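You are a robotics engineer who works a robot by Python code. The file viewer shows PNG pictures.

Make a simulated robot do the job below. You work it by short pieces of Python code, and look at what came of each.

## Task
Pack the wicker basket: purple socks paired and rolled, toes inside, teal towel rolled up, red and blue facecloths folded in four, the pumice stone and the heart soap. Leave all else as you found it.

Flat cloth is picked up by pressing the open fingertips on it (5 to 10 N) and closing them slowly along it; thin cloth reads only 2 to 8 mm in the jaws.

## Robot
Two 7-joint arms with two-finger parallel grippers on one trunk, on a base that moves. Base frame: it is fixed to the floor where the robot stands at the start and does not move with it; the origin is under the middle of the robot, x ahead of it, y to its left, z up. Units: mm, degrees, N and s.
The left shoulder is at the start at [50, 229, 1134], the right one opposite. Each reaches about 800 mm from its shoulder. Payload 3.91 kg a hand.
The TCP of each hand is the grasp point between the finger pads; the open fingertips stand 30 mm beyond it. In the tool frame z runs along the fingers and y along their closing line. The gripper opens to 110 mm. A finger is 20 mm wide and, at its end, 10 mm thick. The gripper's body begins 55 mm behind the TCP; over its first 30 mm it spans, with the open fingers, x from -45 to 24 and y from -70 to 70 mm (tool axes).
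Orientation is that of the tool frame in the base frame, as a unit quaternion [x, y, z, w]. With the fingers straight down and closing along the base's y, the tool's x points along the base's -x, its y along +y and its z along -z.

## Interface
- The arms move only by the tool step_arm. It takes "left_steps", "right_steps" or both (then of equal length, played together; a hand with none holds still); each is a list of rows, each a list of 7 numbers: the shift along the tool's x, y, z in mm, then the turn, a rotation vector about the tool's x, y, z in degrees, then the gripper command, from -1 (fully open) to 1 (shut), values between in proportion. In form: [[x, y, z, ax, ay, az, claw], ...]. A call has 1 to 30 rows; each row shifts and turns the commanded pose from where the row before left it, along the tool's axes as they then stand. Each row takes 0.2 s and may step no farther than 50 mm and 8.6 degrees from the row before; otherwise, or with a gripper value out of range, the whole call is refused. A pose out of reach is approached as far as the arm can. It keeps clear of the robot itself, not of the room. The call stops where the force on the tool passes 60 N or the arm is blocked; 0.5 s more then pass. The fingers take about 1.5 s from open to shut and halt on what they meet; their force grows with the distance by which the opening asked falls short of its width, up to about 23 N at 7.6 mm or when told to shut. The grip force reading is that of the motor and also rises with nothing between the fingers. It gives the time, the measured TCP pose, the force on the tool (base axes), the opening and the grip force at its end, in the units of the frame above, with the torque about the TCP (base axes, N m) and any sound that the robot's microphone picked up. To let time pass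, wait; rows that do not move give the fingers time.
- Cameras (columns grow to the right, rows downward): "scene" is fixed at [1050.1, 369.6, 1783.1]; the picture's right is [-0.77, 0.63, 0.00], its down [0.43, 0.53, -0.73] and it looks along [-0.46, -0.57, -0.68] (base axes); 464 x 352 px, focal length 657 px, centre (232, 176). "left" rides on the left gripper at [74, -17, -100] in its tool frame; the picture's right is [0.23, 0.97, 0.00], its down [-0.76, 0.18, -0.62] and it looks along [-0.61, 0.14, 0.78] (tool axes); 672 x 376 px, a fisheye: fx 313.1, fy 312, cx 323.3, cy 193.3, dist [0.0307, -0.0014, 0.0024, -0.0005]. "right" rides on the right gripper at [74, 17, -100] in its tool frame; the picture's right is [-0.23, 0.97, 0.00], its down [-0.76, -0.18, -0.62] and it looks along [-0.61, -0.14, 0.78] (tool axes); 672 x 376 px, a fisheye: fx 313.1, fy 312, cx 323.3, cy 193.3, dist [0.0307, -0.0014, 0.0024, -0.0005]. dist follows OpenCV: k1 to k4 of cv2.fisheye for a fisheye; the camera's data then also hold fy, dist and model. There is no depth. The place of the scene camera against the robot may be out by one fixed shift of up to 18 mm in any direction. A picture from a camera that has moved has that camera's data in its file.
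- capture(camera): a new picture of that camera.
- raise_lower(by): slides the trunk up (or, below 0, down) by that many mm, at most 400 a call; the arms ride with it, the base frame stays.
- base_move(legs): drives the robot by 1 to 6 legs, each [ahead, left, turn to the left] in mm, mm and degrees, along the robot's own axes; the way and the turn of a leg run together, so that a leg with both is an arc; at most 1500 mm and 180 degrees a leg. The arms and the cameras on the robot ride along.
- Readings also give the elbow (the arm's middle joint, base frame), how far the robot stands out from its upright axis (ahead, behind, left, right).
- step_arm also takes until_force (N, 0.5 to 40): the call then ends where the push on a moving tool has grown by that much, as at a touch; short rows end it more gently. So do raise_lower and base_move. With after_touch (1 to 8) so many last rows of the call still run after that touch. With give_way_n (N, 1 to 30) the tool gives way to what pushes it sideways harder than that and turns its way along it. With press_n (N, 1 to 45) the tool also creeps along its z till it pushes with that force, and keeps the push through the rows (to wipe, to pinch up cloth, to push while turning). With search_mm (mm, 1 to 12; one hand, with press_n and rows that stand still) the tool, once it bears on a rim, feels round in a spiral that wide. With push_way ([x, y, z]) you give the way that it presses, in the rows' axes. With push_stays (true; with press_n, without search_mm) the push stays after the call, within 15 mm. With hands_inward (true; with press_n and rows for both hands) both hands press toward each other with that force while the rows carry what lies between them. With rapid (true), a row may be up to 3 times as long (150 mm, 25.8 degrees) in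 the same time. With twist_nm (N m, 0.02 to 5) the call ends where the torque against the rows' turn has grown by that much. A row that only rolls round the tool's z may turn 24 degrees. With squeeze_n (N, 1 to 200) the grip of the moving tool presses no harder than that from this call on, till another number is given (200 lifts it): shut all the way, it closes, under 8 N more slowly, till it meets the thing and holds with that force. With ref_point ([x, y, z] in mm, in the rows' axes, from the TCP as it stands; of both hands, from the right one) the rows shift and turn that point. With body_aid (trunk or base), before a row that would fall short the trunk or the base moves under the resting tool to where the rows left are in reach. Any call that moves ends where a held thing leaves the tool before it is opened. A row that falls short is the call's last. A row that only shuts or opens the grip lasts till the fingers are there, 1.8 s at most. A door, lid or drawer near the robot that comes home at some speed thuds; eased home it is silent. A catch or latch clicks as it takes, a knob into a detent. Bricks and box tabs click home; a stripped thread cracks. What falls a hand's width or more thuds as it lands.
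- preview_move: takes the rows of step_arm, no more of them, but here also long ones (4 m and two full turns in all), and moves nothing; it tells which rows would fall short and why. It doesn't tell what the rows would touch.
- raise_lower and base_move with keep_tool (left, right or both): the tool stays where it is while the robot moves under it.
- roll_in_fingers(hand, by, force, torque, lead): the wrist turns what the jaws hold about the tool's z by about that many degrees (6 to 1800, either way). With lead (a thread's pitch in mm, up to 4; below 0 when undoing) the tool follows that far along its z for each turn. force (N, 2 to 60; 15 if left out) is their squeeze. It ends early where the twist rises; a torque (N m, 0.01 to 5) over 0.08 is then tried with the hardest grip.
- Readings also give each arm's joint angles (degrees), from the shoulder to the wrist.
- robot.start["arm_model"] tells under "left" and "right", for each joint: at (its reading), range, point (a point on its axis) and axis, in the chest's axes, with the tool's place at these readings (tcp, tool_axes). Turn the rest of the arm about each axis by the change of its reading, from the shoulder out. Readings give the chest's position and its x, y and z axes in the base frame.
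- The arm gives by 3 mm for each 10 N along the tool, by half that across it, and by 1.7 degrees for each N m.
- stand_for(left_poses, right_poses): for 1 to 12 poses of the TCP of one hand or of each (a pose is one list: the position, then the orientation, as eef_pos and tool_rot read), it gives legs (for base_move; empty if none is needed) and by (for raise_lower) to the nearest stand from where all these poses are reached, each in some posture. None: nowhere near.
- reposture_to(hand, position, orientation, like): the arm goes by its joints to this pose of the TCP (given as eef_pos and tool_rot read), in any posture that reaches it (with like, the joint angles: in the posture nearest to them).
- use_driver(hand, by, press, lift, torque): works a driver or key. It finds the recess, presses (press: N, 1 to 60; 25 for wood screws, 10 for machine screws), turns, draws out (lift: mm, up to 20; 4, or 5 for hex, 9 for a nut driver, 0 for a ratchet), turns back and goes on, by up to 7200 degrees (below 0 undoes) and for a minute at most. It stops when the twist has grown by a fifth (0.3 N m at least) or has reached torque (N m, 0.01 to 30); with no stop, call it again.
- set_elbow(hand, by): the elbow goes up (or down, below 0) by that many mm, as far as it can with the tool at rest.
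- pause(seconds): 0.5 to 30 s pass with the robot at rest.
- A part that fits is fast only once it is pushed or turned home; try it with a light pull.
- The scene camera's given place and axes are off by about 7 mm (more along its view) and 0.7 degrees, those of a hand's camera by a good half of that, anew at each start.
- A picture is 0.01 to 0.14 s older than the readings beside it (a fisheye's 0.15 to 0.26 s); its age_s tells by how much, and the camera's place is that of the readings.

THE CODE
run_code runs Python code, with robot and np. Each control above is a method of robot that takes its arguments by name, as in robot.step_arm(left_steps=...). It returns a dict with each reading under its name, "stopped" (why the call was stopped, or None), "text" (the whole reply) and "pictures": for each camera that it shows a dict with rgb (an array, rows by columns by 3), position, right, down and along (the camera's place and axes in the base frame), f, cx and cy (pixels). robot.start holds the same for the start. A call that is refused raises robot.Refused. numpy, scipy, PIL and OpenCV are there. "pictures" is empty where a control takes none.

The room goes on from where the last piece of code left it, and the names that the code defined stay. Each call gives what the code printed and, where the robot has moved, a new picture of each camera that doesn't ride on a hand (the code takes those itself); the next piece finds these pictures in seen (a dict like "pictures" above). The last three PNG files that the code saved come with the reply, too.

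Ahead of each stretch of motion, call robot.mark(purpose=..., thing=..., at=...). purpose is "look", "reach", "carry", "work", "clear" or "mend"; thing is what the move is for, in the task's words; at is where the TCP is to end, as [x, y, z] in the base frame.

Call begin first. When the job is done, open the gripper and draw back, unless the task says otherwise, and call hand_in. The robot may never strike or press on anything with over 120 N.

Request:
begin()

```text
The code runs in /workdir/runs/start0.
t: 0.0
left_eef_pos: [417.6, -19.5, 1097.6]
left_tool_rot: [-0.001, 1.0, 0.001, 0.002]
left_force: [0.0, 0.0, 0.0]
left_ft_torque: [0.0, 0.0, 0.0]
left_finger_gap: 109.9
left_grip_force: 0.0
left_joint angles: [116.1, 10.6, -94.3, 87.3, -64.7, 92.0, -103.7]
left_elbow: [328.0, 267.1, 1269.0]
right_eef_pos: [320.6, -375.2, 1067.7]
right_tool_rot: [0.0, 1.0, 0.003, -0.004]
right_force: [0.0, 0.0, 0.0]
right_ft_torque: [0.0, 0.0, 0.0]
right_finger_gap: 109.9
right_grip_force: 0.1
right_joint angles: [153.5, 84.1, -131.1, 121.6, -72.9, 106.0, -142.4]
right_elbow: [82.9, -536.1, 1170.1]
trunk travel left (down, up): [-354.0, 149.0]
robot x, y, heading: [1.0, -1.0, -0.1]
stands out: [460.0, 300.0, 320.0, 600.0]
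chest position: [-0.0, 0.2, 1134.0]
chest axes: [[1.0, 0.0, 0.0], [0.0, 1.0, 0.0], [0.0, 0.0, 1.0]]
at 0 s; pictures: scene
```

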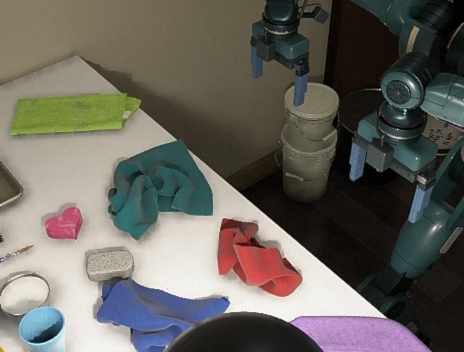

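```python
from PIL import Image
import cv2, json
print(robot.start.keys())
print(robot.start['text'])
print(robot.start['arm_model'])
def save(p,name,scale=1):
    im=Image.fromarray(p['rgb'])
    if scale!=1: im=im.resize((int(im.width*scale),int(im.height*scale)),Image.LANCZOS)
    im.save(name)
S0=robot.start['pictures']['scene']
save(S0,'scene0.png',3)
r=robot.capture('left');print(r['text']);L0=r['pictures']['left']
r=robot.capture('right');R0=r['pictures']['right']
save(L0,'l.png',2);save(R0,'r.png',2)
print({k:v for k,v in L0.items() if k!='rgb'})
print({k:v for k,v in S0.items() if k!='rgb'})
```

```text
dict_keys(['stopped', 'text', 't', 'left_eef_pos', 'left_tool_rot', 'left_force', 'left_ft_torque', 'left_finger_gap', 'left_grip_force', 'left_joint angles', 'left_elbow', 'right_eef_pos', 'right_tool_rot', 'right_force', 'right_ft_torque', 'right_finger_gap', 'right_grip_force', 'right_joint angles', 'right_elbow', 'trunk travel left (down, up)', 'robot x, y, heading', 'stands out', 'chest position', 'chest axes', 'pictures', 'arm_model'])
t: 0.0
left_eef_pos: [417.6, -19.5, 1097.6]
left_tool_rot: [-0.001, 1.0, 0.001, 0.002]
left_force: [0.0, 0.0, 0.0]
left_ft_torque: [0.0, 0.0, 0.0]
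left_finger_gap: 109.9
left_grip_force: 0.0
left_joint angles: [116.1, 10.6, -94.3, 87.3, -64.7, 92.0, -103.7]
left_elbow: [328.0, 267.1, 1269.0]
right_eef_pos: [320.6, -375.2, 1067.7]
right_tool_rot: [0.0, 1.0, 0.003, -0.004]
right_force: [0.0, 0.0, 0.0]
right_ft_torque: [0.0, 0.0, 0.0]
right_finger_gap: 109.9
right_grip_force: 0.1
right_joint angles: [153.5, 84.1, -131.1, 121.6, -72.9, 106.0, -142.4]
right_elbow: [82.9, -536.1, 1170.1]
trunk travel left (down, up): [-354.0, 149.0]
robot x, y, heading: [1.0, -1.0, -0.1]
stands out: [460.0, 300.0, 320.0, 600.0]
chest position: [-0.0, 0.2, 1134.0]
chest axes: [[1.0, 0.0, 0.0], [0.0, 1.0, 0.0], [0.0, 0.0, 1.0]]
{'left': {'at': [116.13, 10.63, -94.27, 87.28, -64.65, 92.0, -103.75], 'range': [[-66.0, 170.0], [-23.0, 147.0], [-147.0, 147.0], [2.0, 144.0], [-164.0, 164.0], [-115.0, 115.0], [-172.0, 172.0]], 'point': [[50.0, 164.6, 0.0], [50.0, 229.0, 0.0], [132.1, 246.2, 40.2], [327.5, 266.6, 134.4], [368.0, 178.1, 146.4], [416.9, -19.8, 153.5], [417.1, -19.8, 98.5]], 'axis': [[0.0, -1.0, 0.0], [-0.4403, 0.0, 0.8978], [-0.8824, -0.1845, -0.4328], [0.4268, 0.0732, -0.9014], [-0.2397, 0.9702, -0.0347], [0.9708, 0.24, 0.0042], [-0.004, -0.0012, 1.0]], 'slides': [False, False, False, False, False, False, False], 'tcp': [417.6, -19.6, -36.5], 'tool_axes': [[-1.0, -0.0023, -0.004], [-0.0024, 1.0, 0.0012], [0.004, 0.0012, -1.0]]}, 'right': {'at': [153.48, 84.12, -131.09, 121.55, -72.91, 106.01, -142.36], 'range': [[-66.0, 170.0], [-23.0, 147.0], [-147.0, 147.0], [2.0, 144.0], [-164.0, 164.0], [-115.0, 115.0], [-172.0, 172.0]], 'point': [[50.0, -164.6, 0.0], [50.0, -229.0, 0.0], [54.3, -321.5, 8.5], [82.6, -535.8, 36.0], [166.3, -495.7, 67.8], [321.8, -376.1, 123.6], [321.5, -375.8, 68.6]], 'axis': [[0.0, -1.0, 0.0], [0.8948, 0.0, -0.4464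], [0.0457, -0.9947, 0.0917], [-0.3826, 0.0673, 0.9215], [0.7624, 0.5864, 0.2737], [-0.6113, 0.7914, 0.0072], [-0.0062, 0.0044, -1.0]], 'slides': [False, False, False, False, False, False, False], 'tcp': [320.6, -375.2, -66.4], 'tool_axes': [[-1.0, -0.0008, 0.0062], [-0.0007, 1.0, 0.0044], [-0.0062, 0.0044, -1.0]]}}
Traceback (most recent call last):
  File "code1", line 13, in <module>
    r=robot.capture('left');print(r['text']);L0=r['pictures']['left']
TypeError: Robot.__getattr__.<locals>.call() takes 0 positional arguments but 1 was given
at 0 s; pictures: scene0.png
```

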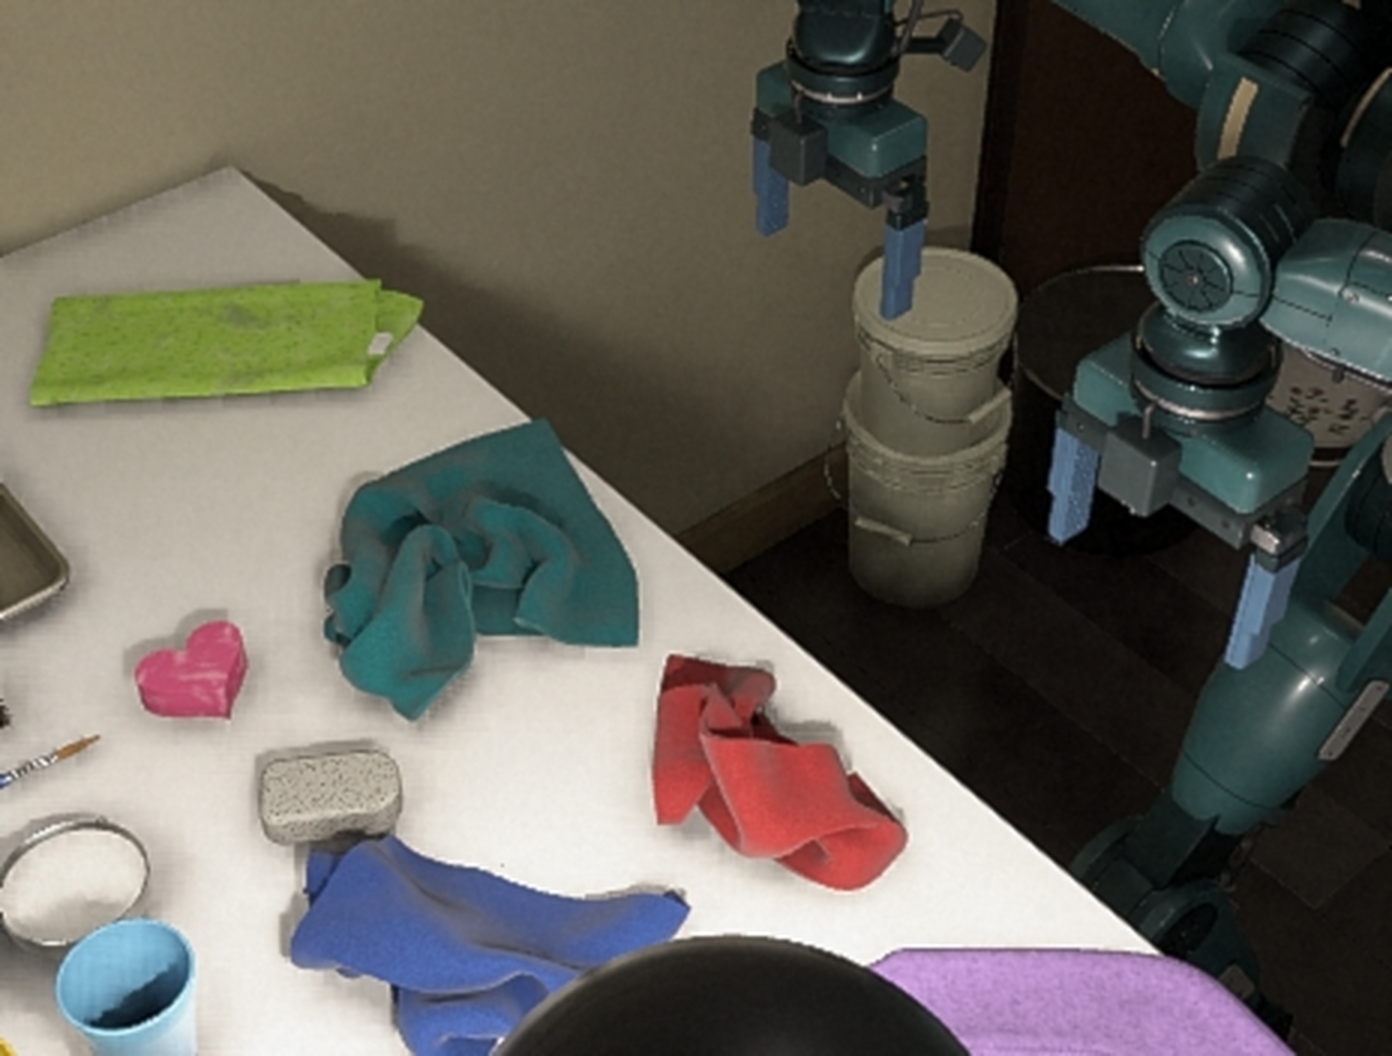

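```python
r=robot.capture(camera='left');print(r['text']);L0=r['pictures']['left']
r=robot.capture(camera='right');R0=r['pictures']['right']
save(L0,'l.png',2);save(R0,'r.png',2)
print({k:v for k,v in L0.items() if k!='rgb'})
print({k:v for k,v in S0.items() if k!='rgb'})
```

```text
taken
{'position': array([ 343.8,  -36.8, 1197.2]), 'right': array([-2.285e-01,  9.735e-01,  4.000e-04]), 'down': array([0.7587, 0.1778, 0.6268]), 'along': array([ 0.6101,  0.1436, -0.7793]), 'f': 313.1, 'cx': 323.3, 'cy': 193.3, 'fy': 312.0, 'dist': array([ 0.0307, -0.0014,  0.0024, -0.0005]), 'model': 'fisheye', 'age_s': 0.18}
{'position': array([1050.1,  369.6, 1783.1]), 'right': array([-0.7729,  0.6345,  0.    ]), 'down': array([ 0.4321,  0.5264, -0.7323]), 'along': array([-0.4646, -0.566 , -0.681 ]), 'f': 656.8, 'cx': 232.0, 'cy': 176.0, 'age_s': 0.016}
at 0 s; pictures: l.png, r.png
```

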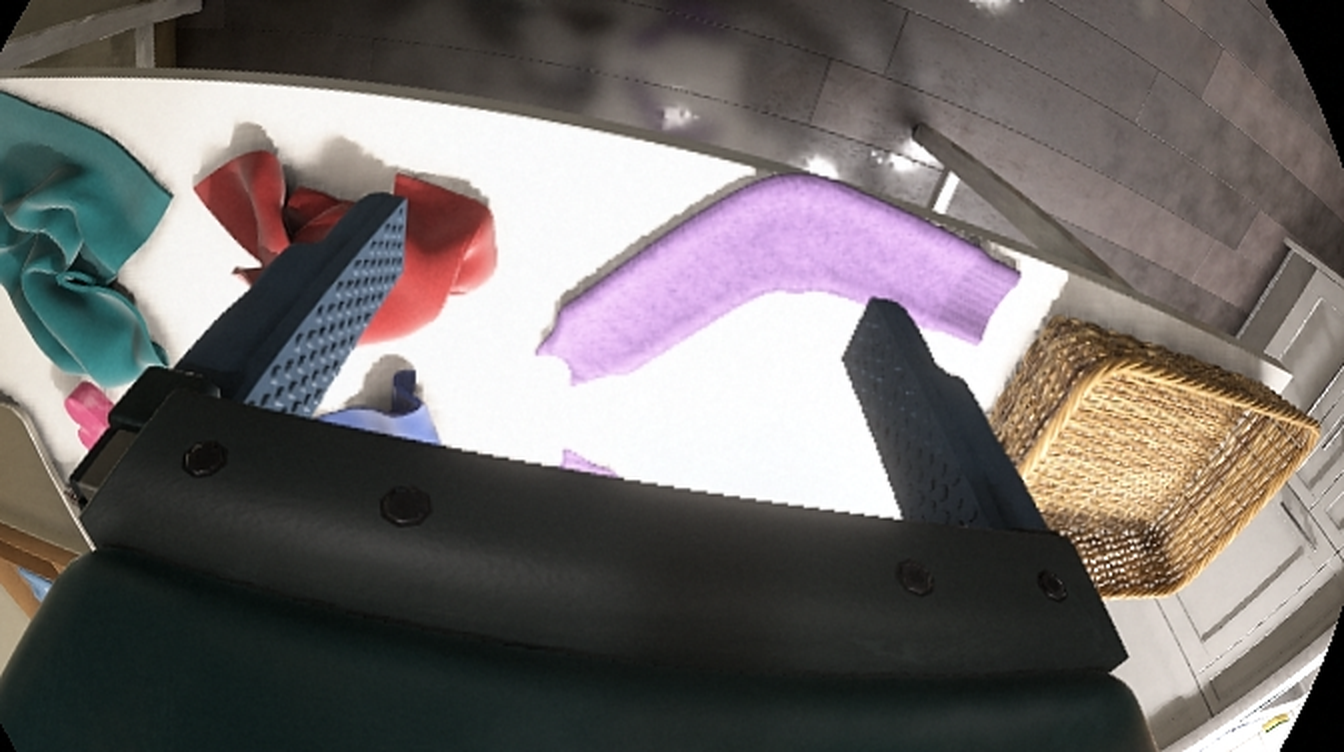

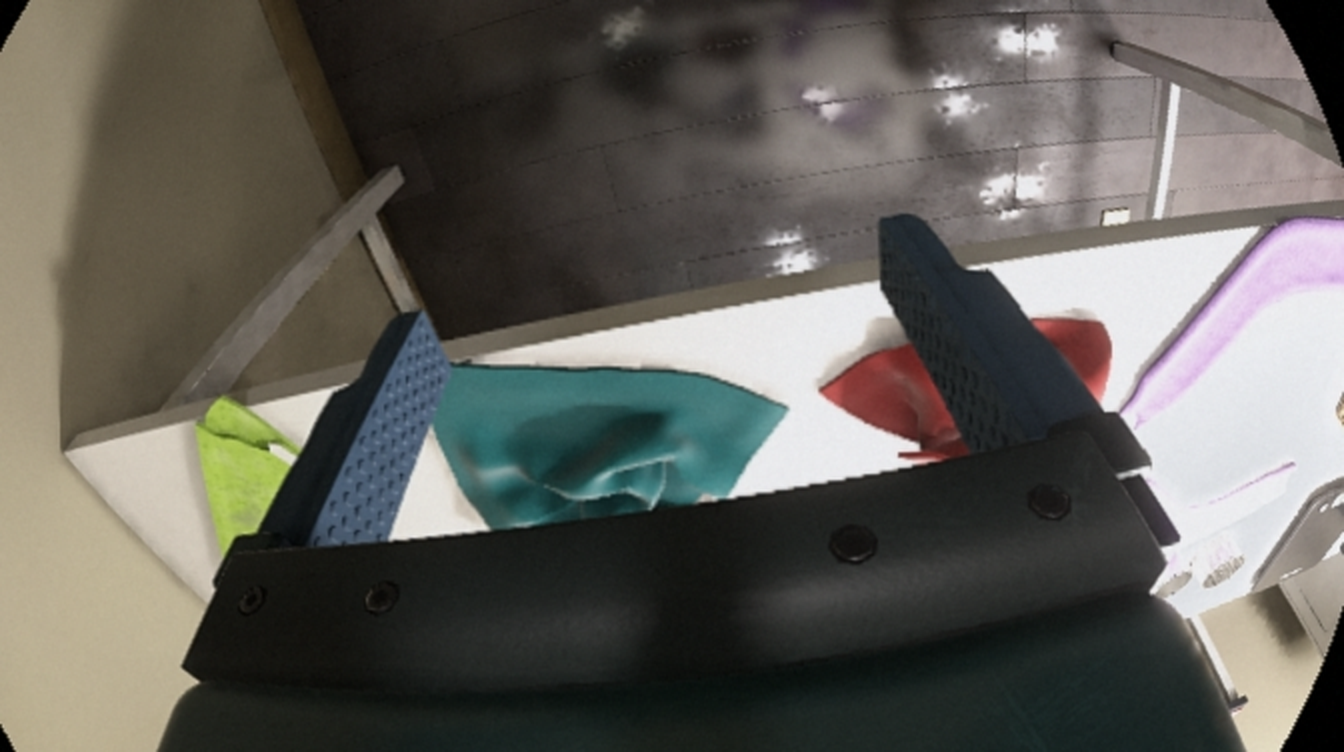

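```python
from scipy.spatial.transform import Rotation as Rot
def ray(p,u,v):
    x=(u-p['cx'])/p['f']; y=(v-p['cy'])/p.get('fy',p['f'])
    if p.get('model')=='fisheye':
        td=np.hypot(x,y); k=p['dist']; t=td
        for _ in range(20):
            t=td/(1+k[0]*t**2+k[1]*t**4+k[2]*t**6+k[3]*t**8)
        s=np.sin(t)/max(td,1e-9); d=np.array([x*s,y*s,np.cos(t)])
    else: d=np.array([x,y,1.])
    d=d[0]*p['right']+d[1]*p['down']+d[2]*p['along']
    return d/np.linalg.norm(d)
def proj(p,P):
    P=np.asarray(P,float)-p['position']
    x=P@p['right'];y=P@p['down'];z=P@p['along']
    if p.get('model')=='fisheye':
        r=np.hypot(x,y);t=np.arctan2(r,z);k=p['dist']
        td=t*(1+k[0]*t**2+k[1]*t**4+k[2]*t**6+k[3]*t**8)
        s=td/np.maximum(r,1e-9)
        return np.stack([p['cx']+p['f']*x*s,p['cy']+p['fy']*y*s],-1)
    z=np.maximum(z,1e-6)
    return np.stack([p['cx']+p['f']*x/z,p['cy']+p['f']*y/z],-1)
def onz(p,u,v,z):
    d=ray(p,u,v);return p['position']+d*(z-p['position'][2])/d[2]
def tri(obs):
    A=np.zeros((3,3));b=np.zeros(3)
    for p,u,v in obs:
        d=ray(p,u,v);M=np.eye(3)-np.outer(d,d);A+=M;b+=M@p['position']
    X=np.linalg.solve(A,b)
    return X.round(1),[round(float(np.linalg.norm(np.cross(X-p['position'],ray(p,u,v)))),1) for p,u,v in obs]
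print(tri([(S0,638/3,645/3),(L0,86,98.5),(R0,394,204)]))
print(tri([(L0,86,98.5),(R0,394,204)]))
print(tri([(S0,668/3,657/3),(L0,97.5,94),(R0,410,195)]))
print(tri([(L0,97.5,94),(R0,410,195)]))
print(tri([(S0,232/3,167/3),(R0,32,226)]))
print(tri([(S0,545/3,420/3),(R0,225,182)]))
```

```text
(array([ 522.9, -327. ,  861.2]), [6.1, 6.2, 0.3])
(array([ 526.4, -325.9,  854.7]), [2.0, 2.0])
(array([ 514.1, -305.6,  860.9]), [7.0, 6.1, 1.0])
(array([ 516.9, -303.6,  854.8]), [1.3, 1.3])
(array([  438.6, -1002.6,   854.6]), [3.6, 3.6])
(array([ 439.7, -534.6,  869.5]), [9.7, 9.7])
at 0 s; pictures: none, as the robot has not moved
```

```python
from PIL import ImageDraw
ZT=853.
def top(p,x0=380,x1=1100,y0=-1050,y1=700,z=None,s=1.0,grid=50):
    # image: up=+x, left=+y
    z=ZT if z is None else z
    ys=np.arange(y1,y0,-1/s);xs=np.arange(x1,x0,-1/s)
    Y,X=np.meshgrid(ys,xs)
    P=np.stack([X,Y,np.full_like(X,z)],-1)
    uv=proj(p,P).astype(np.float32)
    im=cv2.remap(p['rgb'],uv[...,0],uv[...,1],cv2.INTER_CUBIC,borderValue=(0,0,0))
    im=Image.fromarray(im)
    if grid:
        d=ImageDraw.Draw(im,'RGBA')
        for x in range(int(np.ceil(x0/grid)*grid),int(x1),grid):
            v=(x1-x)*s;d.line([(0,v),(im.width,v)],fill=(255,160,0,90 if x%100 else 150));d.text((2,v+1),str(x),fill=(255,0,0,255))
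        for y in range(int(np.ceil(y0/grid)*grid),int(y1),grid):
            u=(y1-y)*s;d.line([(u,0),(u,im.height)],fill=(255,160,0,90 if y%100 else 150));d.text((u+2,2),str(y),fill=(255,0,0,255))
    return im
top(S0,y1=200,x1=1150,s=1.1).save('a.png')
top(L0,y0=-700,y1=800,x1=950,s=1).save('b.png')
```

```text
at 0 s; pictures: a.png, b.png
```

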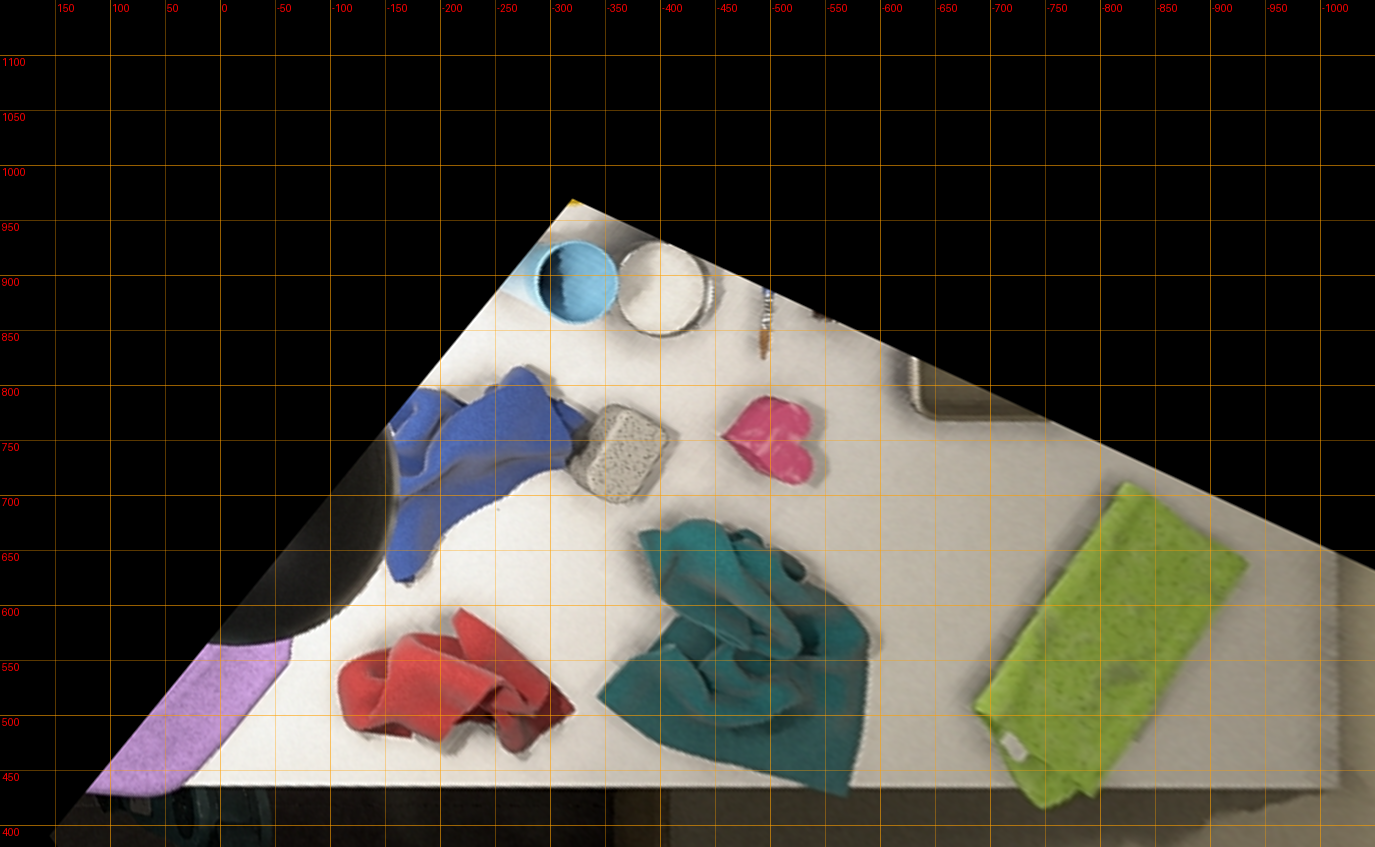

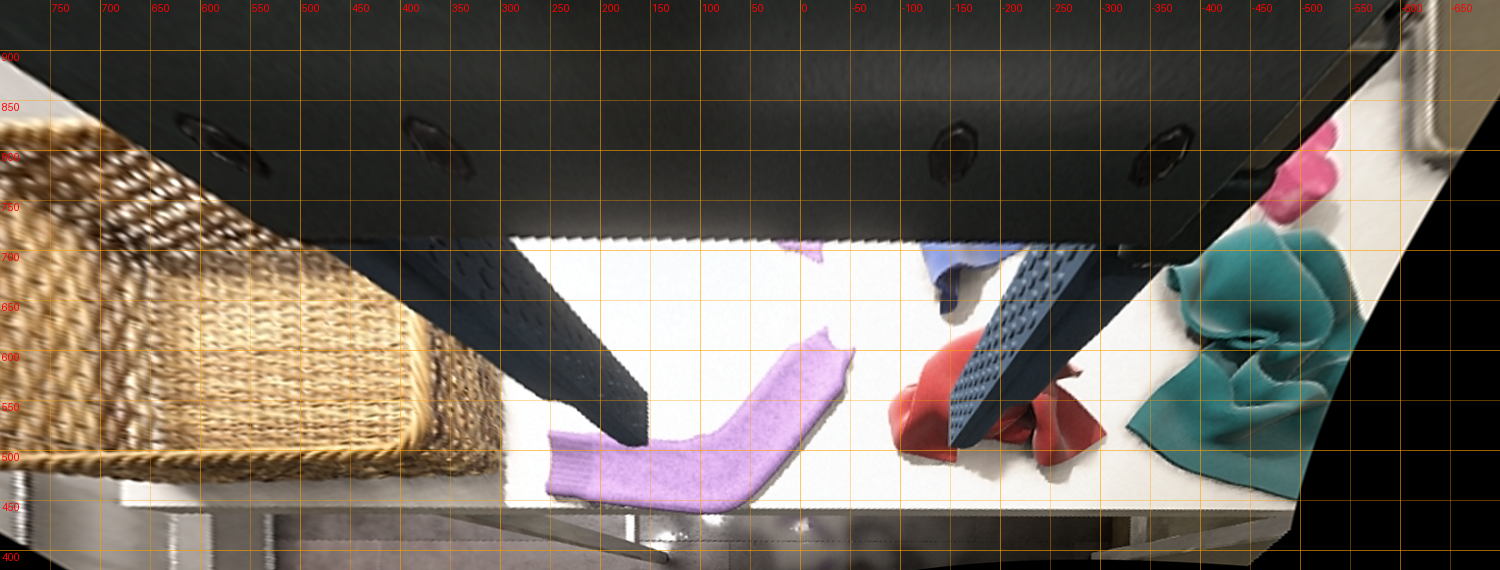

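```python
from scipy.spatial.transform import Slerp
ST=dict(robot.start)
GRIP={'left':-1.,'right':-1.}
RD=Rot.from_quat([0,1,0,0])
def ori(yaw=0,pitch=0,roll=0,spin=0):
    # fingers down; pitch: fingers toward +x(before yaw); roll: fingers toward +y; spin about tool z
    return Rot.from_euler('z',yaw,degrees=True)*Rot.from_euler('x',roll,degrees=True)*Rot.from_euler('y',-pitch,degrees=True)*RD*Rot.from_euler('z',spin,degrees=True)
def pose(h): return np.array(ST[h+'_eef_pos'],float),Rot.from_quat(ST[h+'_tool_rot'])
def gap2c(g): return float(np.clip(1-2*g/110.,-1,1))
def upd(r,pr=True):
    for k,v in r.items():
        if k!='pictures': ST[k]=v
    if pr:
        print('t',r.get('t'),'stopped',r.get('stopped'))
        for h in ('left','right'):
            if h+'_eef_pos' in r: print(' ',h,np.round(r[h+'_eef_pos'],1),'F',r.get(h+'_force'),'gap',r.get(h+'_finger_gap'),'gf',r.get(h+'_grip_force'),'q',np.round(r[h+'_joint angles']).astype(int))
        for k in r:
            if 'sound' in k or 'short' in k: print(k,r[k])
    return r
def densify(h,wps,v=40,w=8,start=None,g0=None):
    # wps: list of (pos,rot,gap[,n]) -> list of poses
    p,R=start if start else pose(h); g=GRIP[h] if g0 is None else g0; out=[]
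    for wp in wps:
        p1=p if wp[0] is None else np.array(wp[0],float); R1=R if wp[1] is None else wp[1]; g1=g if wp[2] is None else gap2c(wp[2])
        n=max(1,int(np.ceil(max(np.linalg.norm(p1-p)/v,np.degrees((R.inv()*R1).magnitude())/w)-1e-6)))
        if len(wp)>3: n=max(n,wp[3])
        rv=(R.inv()*R1).as_rotvec()
        for i in range(1,n+1):
            a=i/n; out.append((p+(p1-p)*a,R*Rot.from_rotvec(rv*a),g+(g1-g)*a))
        p,R,g=p1,R1,g1
    return out
def torows(h,ps,start=None):
    p,R=start if start else pose(h); rows=[]
    for p1,R1,g in ps:
        rows.append([*map(float,R.inv().apply(p1-p)),*map(float,np.degrees((R.inv()*R1).as_rotvec())),float(g)]); p,R=p1,R1
    return rows
def run(L=None,R=None,pr=True,**kw):
    n=max(len(L or []),len(R or []))
    P={}
    for h,ps in (('left',L),('right',R)):
        if ps: P[h]=list(ps)+[ps[-1]]*(n-len(ps))
    rows={h:torows(h,ps) for h,ps in P.items()}
    for i in range(0,n,30):
        r=robot.step_arm(**{h+'_steps':rows[h][i:i+30] for h in rows},**kw)
        for h in rows: GRIP[h]=rows[h][i:i+30][-1][6]
        upd(r,pr and (i+30>=n or r['stopped'] is not None))
        if r['stopped']: break
    return r
def go(h,wps,v=40,w=8,**kw):
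    ps=densify(h,wps,v,w)
    return run(**{('L' if h=='left' else 'R'):ps},**kw)
def prev(h,wps,**kw):
    ps=densify(h,wps,v=1e4,w=170)
    r=robot.preview_move(**{h+'_steps':torows(h,ps)});print(r['text']);return r
def cap(c):
    return robot.capture(camera=c)['pictures'][c]
prev('left',[((470,110,1180),ori(0,30),110)])
robot.mark(purpose='look',thing='purple socks',at=[470,110,1180])
r=go('left',[((470,110,1180),ori(0,30),110)])
print(r['text'])
L1=cap('left');save(L1,'l.png',2)
top(L1,y0=-700,y1=800,x1=1250,s=1).save('b.png')
```

```text
every row is in reach
t 1.5 stopped None
  left [ 470.1  109.8 1180.2] F [0.2, 0.1, -0.3] gap 109.9 gf 0.2 q [ 127   34  -95  105  -85   87 -110]
  right [ 320.7 -375.3 1067.5] F [-0.1, 0.0, 0.0] gap 109.9 gf 0.0 q [ 153   84 -131  122  -73  106 -142]
t: 1.5
left_eef_pos: [470.1, 109.8, 1180.2]
left_tool_rot: [0.0, 0.966, -0.002, 0.259]
left_force: [0.2, 0.1, -0.3]
left_ft_torque: [-0.02, 0.0, -0.01]
left_finger_gap: 109.9
left_grip_force: 0.2
left_joint angles: [127.0, 34.0, -95.1, 104.7, -84.6, 87.2, -109.8]
left_elbow: [265.1, 386.0, 1294.9]
right_eef_pos: [320.7, -375.3, 1067.5]
right_tool_rot: [0.0, 1.0, 0.003, -0.004]
right_force: [-0.1, 0.0, 0.0]
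right_ft_torque: [0.01, -0.01, 0.0]
right_finger_gap: 109.9
right_grip_force: 0.0
right_joint angles: [153.4, 84.2, -131.2, 121.6, -73.1, 105.9, -142.4]
right_elbow: [81.9, -536.0, 1170.0]
left joints allow a turn about the tool's z of: [60.0, -280.0]
trunk travel left (down, up): [-354.0, 149.0]
robot x, y, heading: [1.0, -1.0, -0.1]
stands out: [490.0, 300.0, 440.0, 600.0]
chest position: [0.2, -0.1, 1135.0]
chest axes: [[1.0, 0.0, -0.0002], [0.0, 1.0, 0.0001], [0.0002, -0.0001, 1.0]]
at 2 s; pictures: scene, l.png, b.png
```

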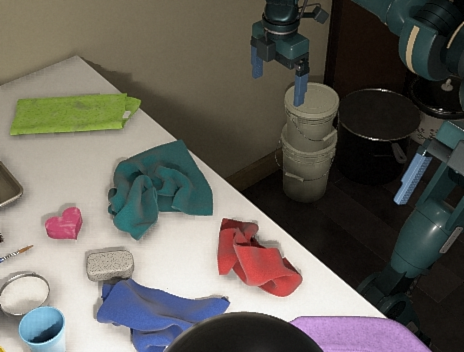

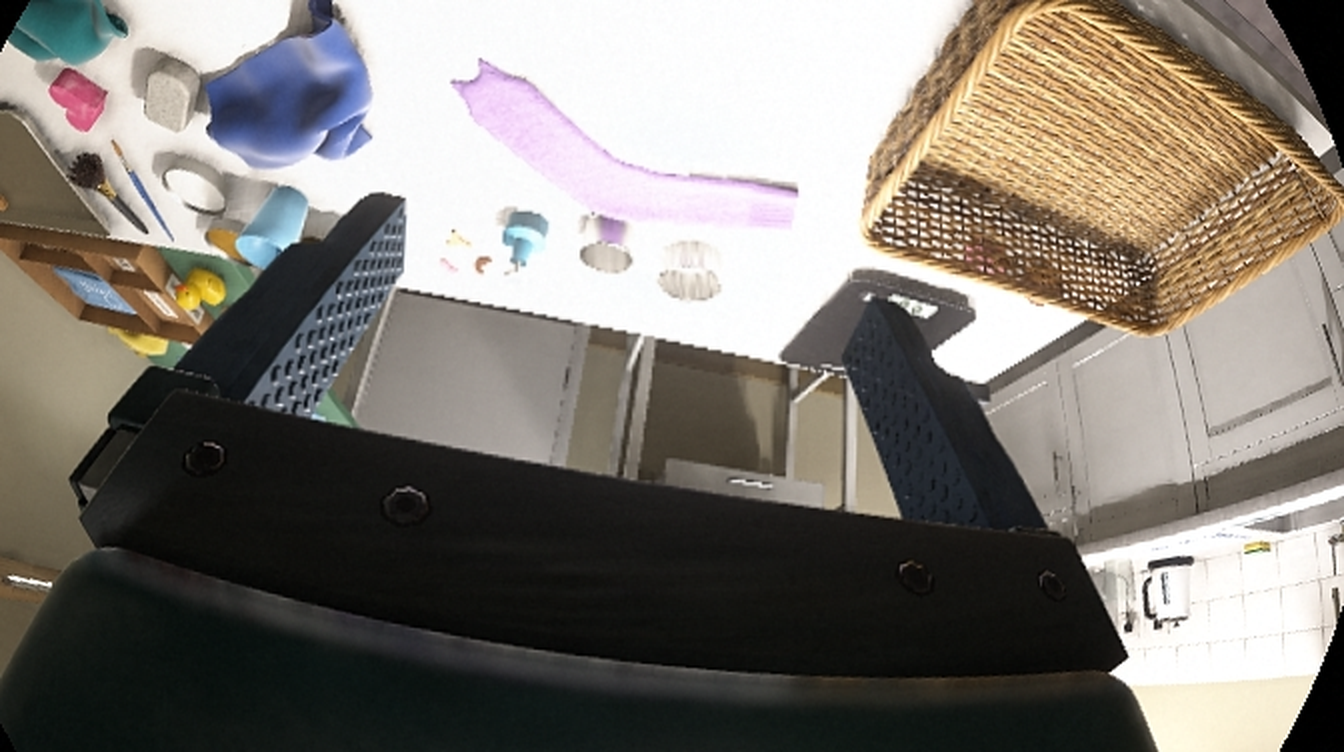

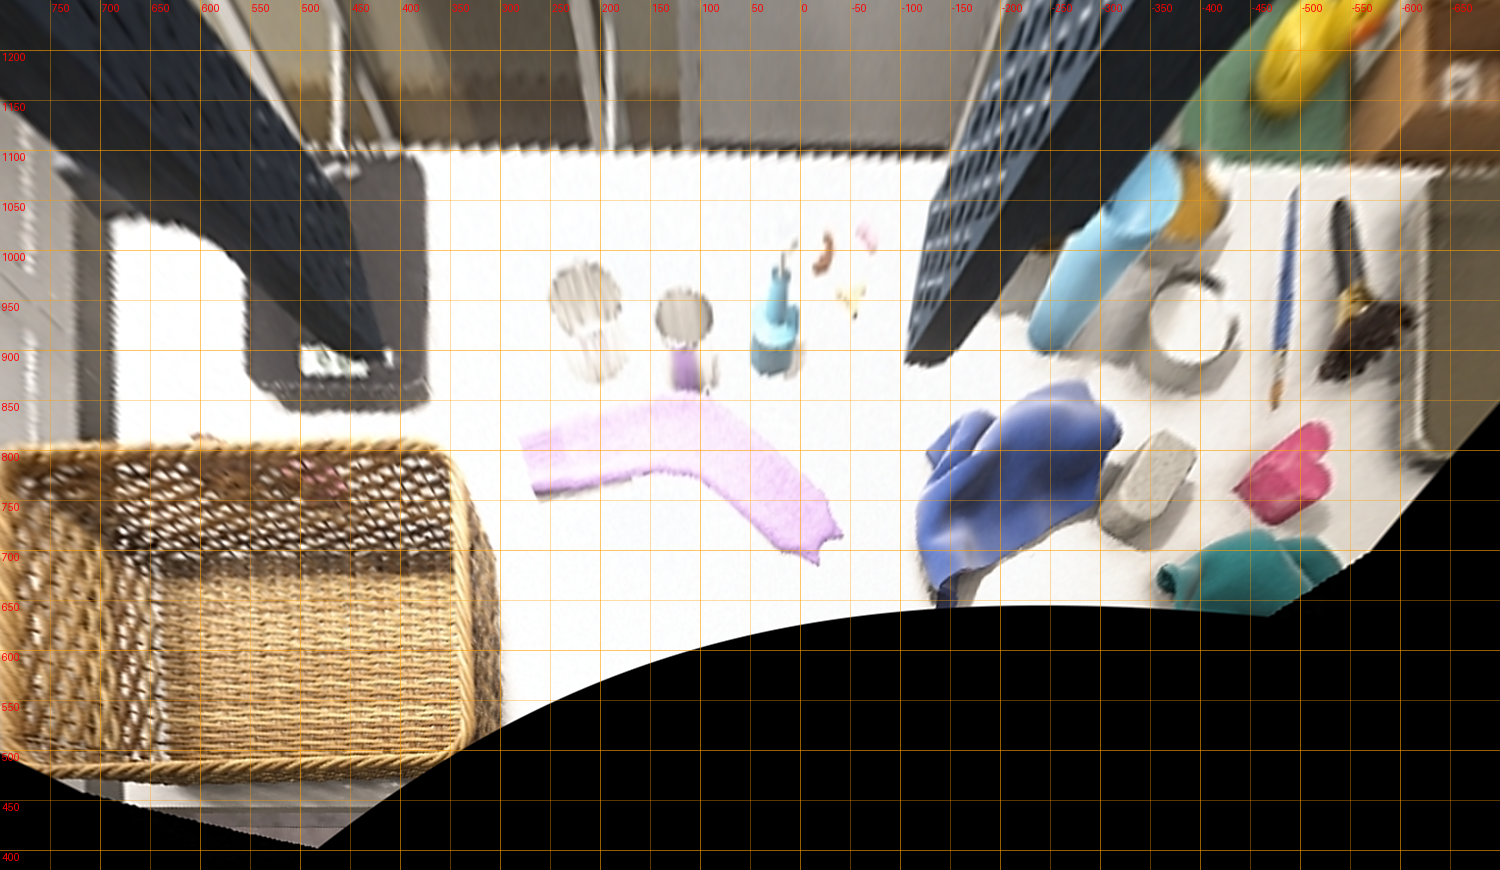

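```python
AM=robot.start['arm_model']
def fk(h,q,full=False):
    m=AM[h];Rr=np.eye(3);t=np.zeros(3);pts=[]
    for i in range(7):
        a=np.array(m['axis'][i]);a=a/np.linalg.norm(a);c=np.array(m['point'][i])
        pts.append(Rr@c+t)
        Ri=Rot.from_rotvec(a*np.radians(q[i]-m['at'][i])).as_matrix()
        t=Rr@(c-Ri@c)+t;Rr=Rr@Ri
    p=Rr@np.array(m['tcp'])+t;M=Rr@np.array(m['tool_axes']).T
    return (p,M,pts) if full else (p,M)
def chest(): return np.array(ST['chest position']),np.array(ST['chest axes']).T
p,M=fk('left',ST['left_joint angles']);c,C=chest();print(c+C@p,ST['left_eef_pos'],Rot.from_matrix(C@M).as_quat())
for h in AM:
    P=np.array(AM[h]['point']);print(np.linalg.norm(P[3]-P[1]),np.linalg.norm(P[5]-P[3]),np.linalg.norm(np.array(AM[h]['tcp'])-P[5]))
def P7(p,R): return [*map(float,p),*map(float,R.as_quat())]
print(robot.stand_for(left_poses=[P7((790,245,883),ori(90)),P7((790,245,1200),ori(90)),P7((490,230,883),ori(-90)),P7((600,-30,1200),ori(-90))])['text'])
print(robot.stand_for(left_poses=[P7((830,100,883),ori(0)),P7((470,100,883),ori(0))],right_poses=[P7((830,-100,883),ori(0)),P7((470,-100,883),ori(0))])['text'])
# basket rim
print(tri([(L0,1318/2,428/2),(L1,1343/2,203/2)]))
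print(tri([(L0,1112/2,362/2),(L1,1045/2,3/2)]))
print(tri([(L0,1172/2,592/2),(L1,1152/2,332/2)]))
top(L1,y0=-100,y1=350,x0=620,x1=950,s=3).save('a.png')
top(L0,y0=-100,y1=350,x0=400,x1=730,s=3).save('b.png')
```

```text
[ 469.94663455  109.49628427 1179.94852923] [470.1, 109.8, 1180.2] [ 0.00144484  0.96597951 -0.00151721  0.25861014]
310.61772325480723 300.63620873075155 190.00139473172294
310.6203470476459 300.6567644341301 190.00592096037428
legs: [[300.0, -75.0, 0.0]]
by: 100.0
legs: [[225.0, 0.0, 0.0]]
by: 0.0
(array([452.9, 611.6, 942.5]), [1.1, 1.1])
(array([465.4, 287.6, 937.7]), [3.0, 3.0])
(array([690.8, 633. , 941.4]), [2.4, 2.4])
at 2 s; pictures: scene, a.png, b.png
```

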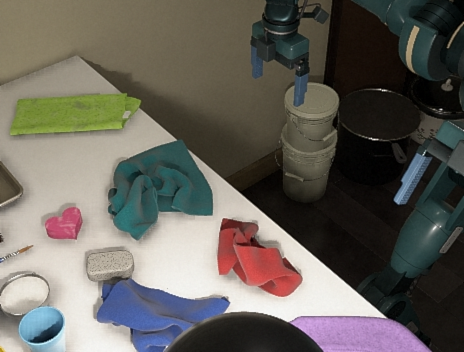

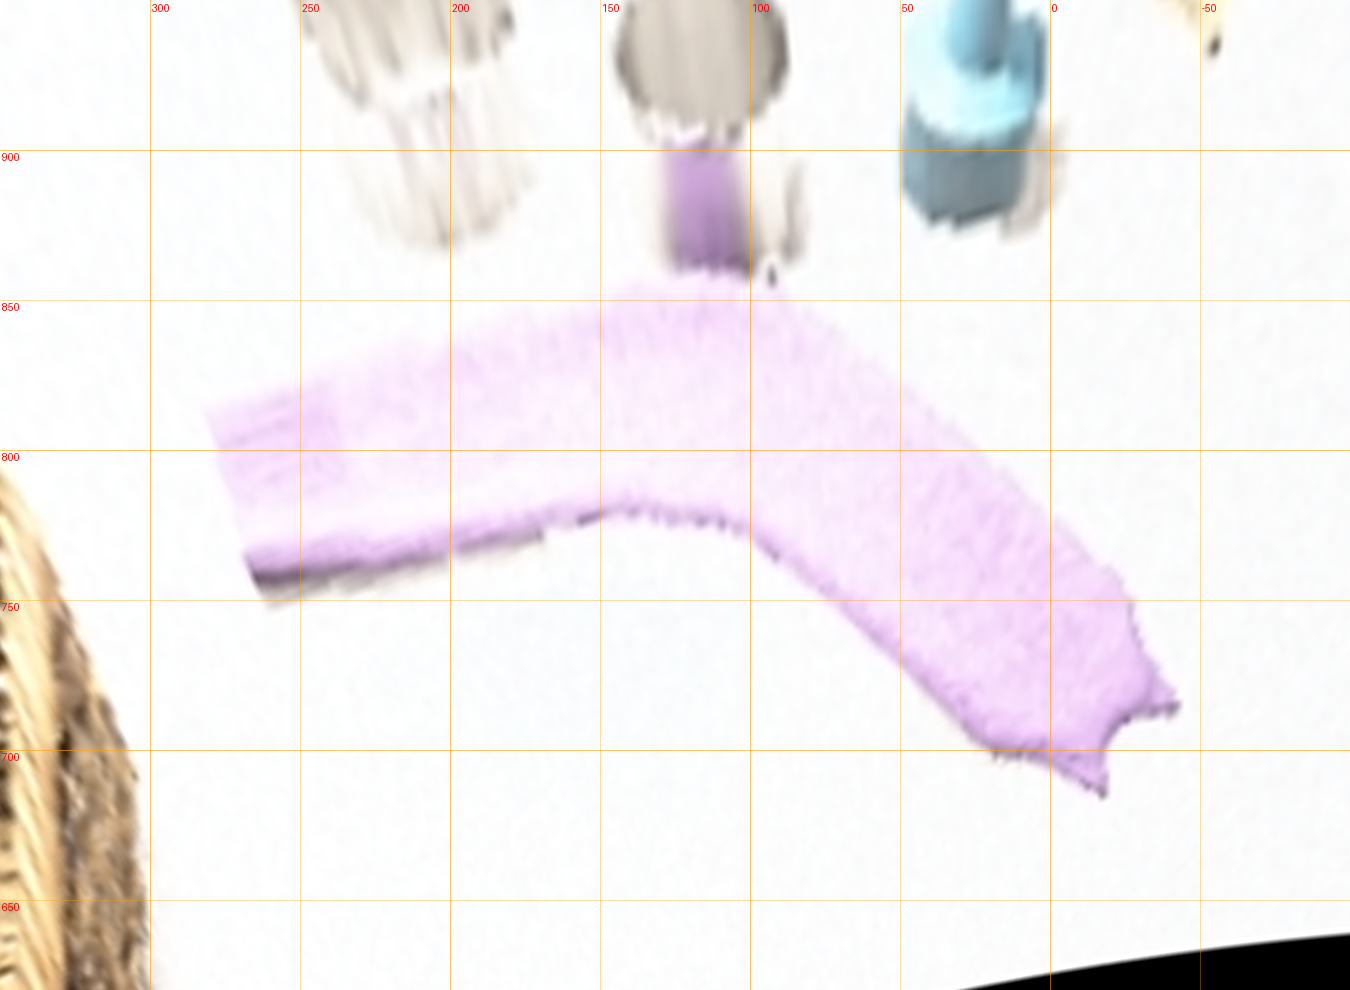

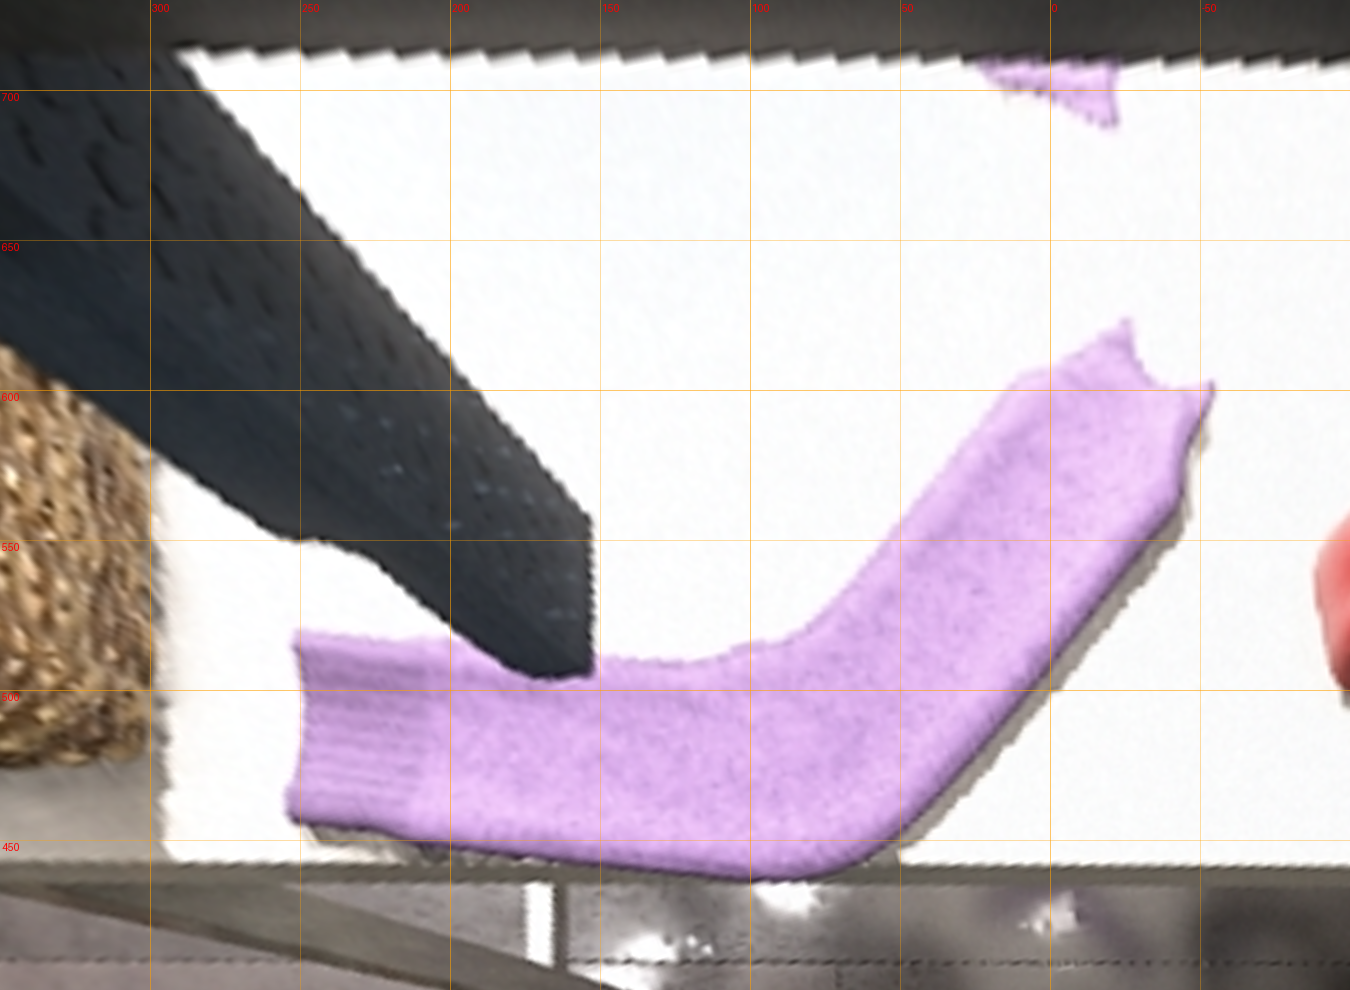

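```python
robot.mark(purpose='reach',thing='purple socks',at=[520,-375,1137])
r=upd(robot.base_move(legs=[[200,0,0]]));print(r['text'])
r=upd(robot.raise_lower(by=70))
L2=cap('left');R2=cap('right');save(L2,'l.png',2);save(R2,'r.png',2)
```

```text
t 3.4 stopped None
  left [ 667.4  109.1 1179.8] F [0.2, 0.0, 0.1] gap 109.9 gf 0.1 q [ 127   34  -95  105  -84   87 -110]
  right [ 517.4 -376.  1067.6] F [0.4, -0.1, 0.1] gap 109.9 gf 0.1 q [ 153   84 -131  122  -73  106 -142]
t: 3.4
left_eef_pos: [667.4, 109.1, 1179.8]
left_tool_rot: [0.001, 0.966, -0.002, 0.257]
left_force: [0.2, 0.0, 0.1]
left_ft_torque: [0.0, 0.03, 0.0]
left_finger_gap: 109.9
left_grip_force: 0.1
left_joint angles: [127.0, 34.0, -95.1, 104.6, -84.5, 87.3, -109.8]
left_elbow: [463.0, 385.1, 1295.1]
right_eef_pos: [517.4, -376.0, 1067.6]
right_tool_rot: [0.001, 1.0, 0.002, -0.004]
right_force: [0.4, -0.1, 0.1]
right_ft_torque: [0.01, 0.05, 0.0]
right_finger_gap: 109.9
right_grip_force: 0.1
right_joint angles: [153.4, 84.2, -131.2, 121.6, -73.0, 105.9, -142.4]
right_elbow: [278.9, -536.1, 1171.0]
trunk travel left (down, up): [-355.0, 148.0]
robot x, y, heading: [198.5, 1.3, -0.1]
stands out: [490.0, 300.0, 440.0, 600.0]
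chest position: [197.4, -0.1, 1135.1]
chest axes: [[1.0, -0.0017, -0.0002], [0.0017, 1.0, 0.0], [0.0002, 0.0, 1.0]]
t 4.8 stopped None
  left [ 668.1  108.9 1249.1] F [0.2, 0.1, 0.2] gap 109.9 gf 0.1 q [ 127   34  -95  105  -84   87 -110]
  right [ 517.9 -376.  1136.9] F [0.2, -0.1, -0.2] gap 109.9 gf 0.1 q [ 153   84 -130  122  -73  106 -142]
at 5 s; pictures: scene, l.png, r.png
```

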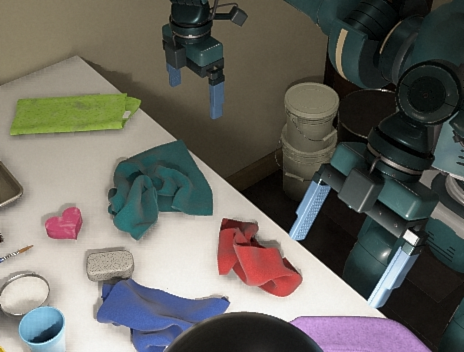

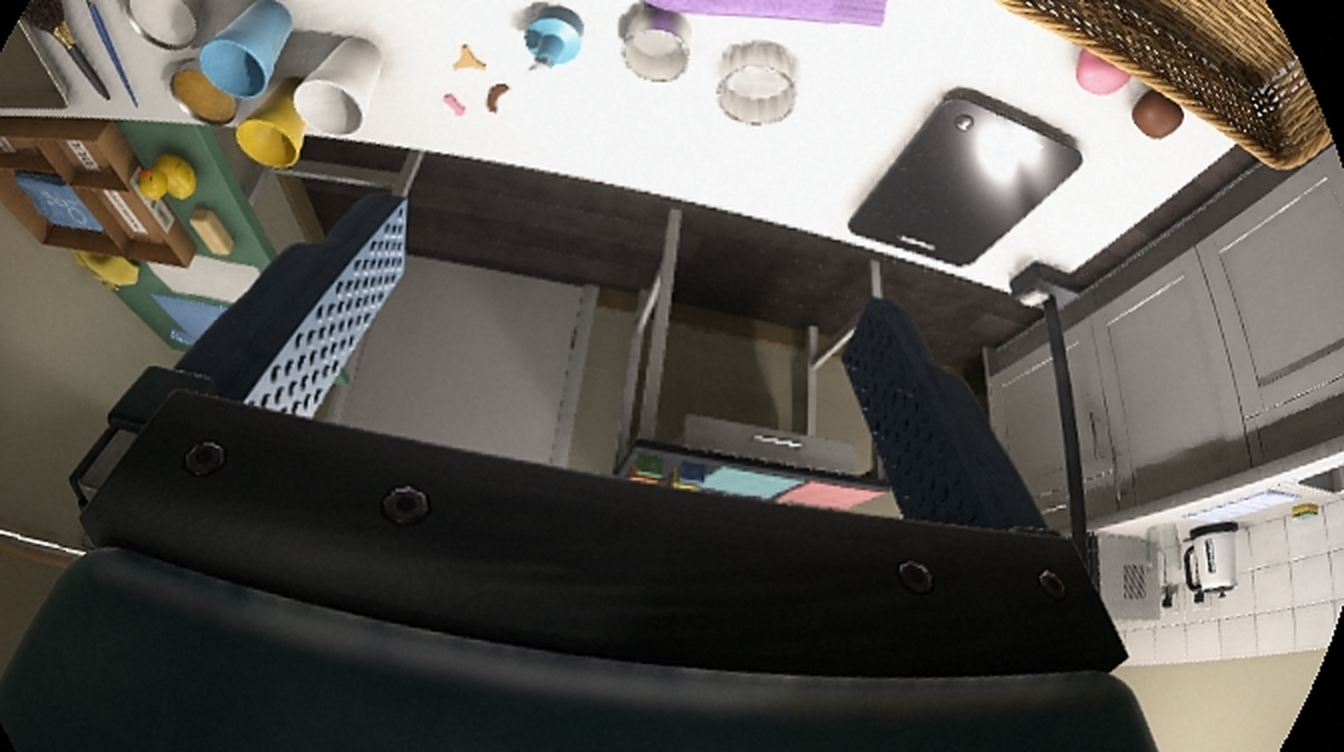

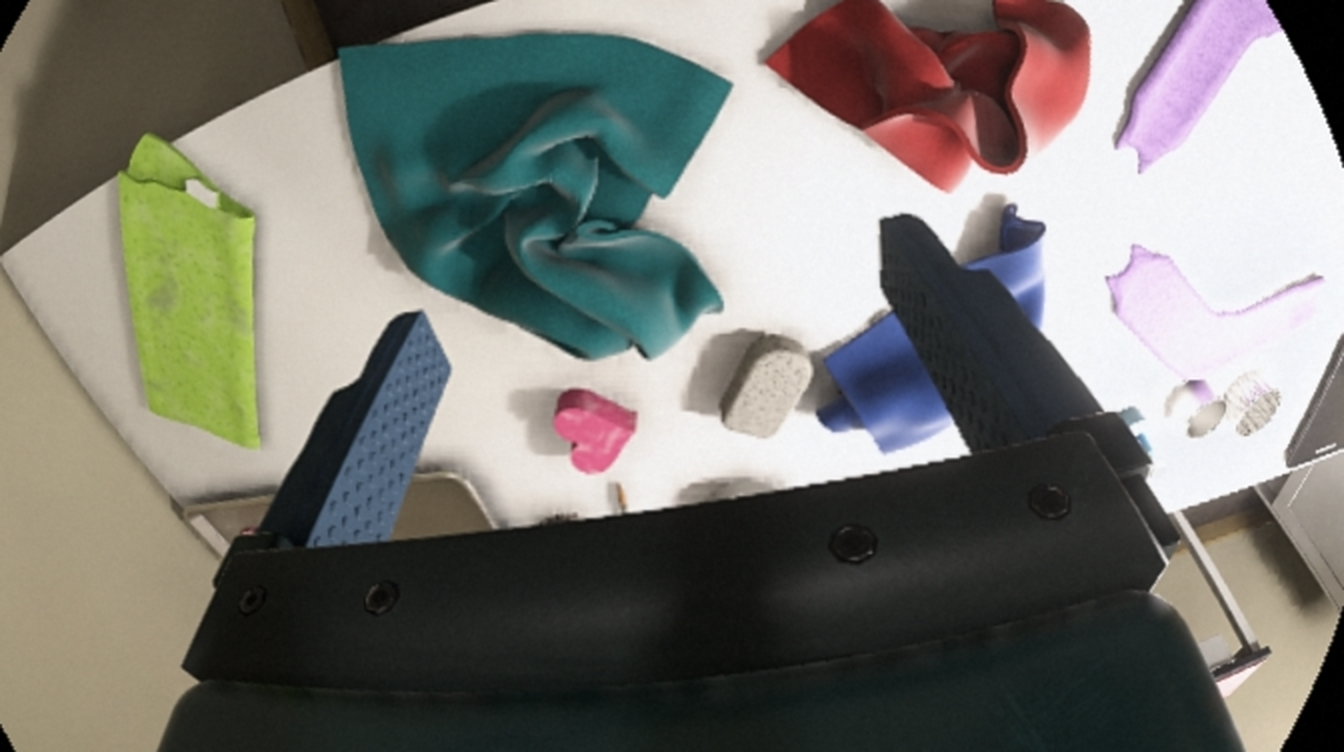

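```python
G=onz(L2,502,75,868);d=ray(L2,502,75)*np.array([1,1,-1]);print(G,d)
ds=ray(S0,244,410)
A=np.array([d,-ds]).T;st=np.linalg.lstsq(A,S0['position']-G,rcond=None)[0];print(G+d*st[0],S0['position']+ds*st[1])
print(onz(L2,521,145,870))
for u,v in[(528,165),(535,215),(541,268)]:
    dd=ray(L2,u,v);print(L2['position']+dd*(690-L2['position'][1])/dd[1])
prev('right',[((725,0,960),ori(-38),45),((725,0,883),None,None),((680,60,1100),ori(-80),None),((520,180,1215),ori(-132),None),((595,-25,890),None,None)])
prev('left',[((520,420,1200),ori(-55,10),110)])
top(R2,y0=-700,y1=100,x0=400,x1=900,s=1.8).save('a.png')
```

```text
[870.18351402 447.64619868 868.        ] [0.4919667  0.55315435 0.67230129]
[ 348.46867393 -138.956177    155.04613316] [ 488.87860919 -264.35356952  155.47317543]
[1044.5251131   652.14717156  870.        ]
[1066.21346249  690.          907.91938753]
[1067.79254733  690.         1044.26547137]
[1063.39974023  690.         1175.06170021]
right hand would fall short: row 3, 4, 5 (row 3: the arm would meet the other arm; short by 102.0 mm and 19.0 degrees; another posture of the arm reaches the last pose; with body_aid the robot looks for a place from which the rows are in reach)
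left hand would fall short: row 1 (row 1: joint 7 at its end (1 is at the shoulder); short by 109.0 mm and 19.0 degrees; another posture of the arm reaches the last pose; with body_aid the robot looks for a place from which the rows are in reach)
at 5 s; pictures: scene, a.png
```

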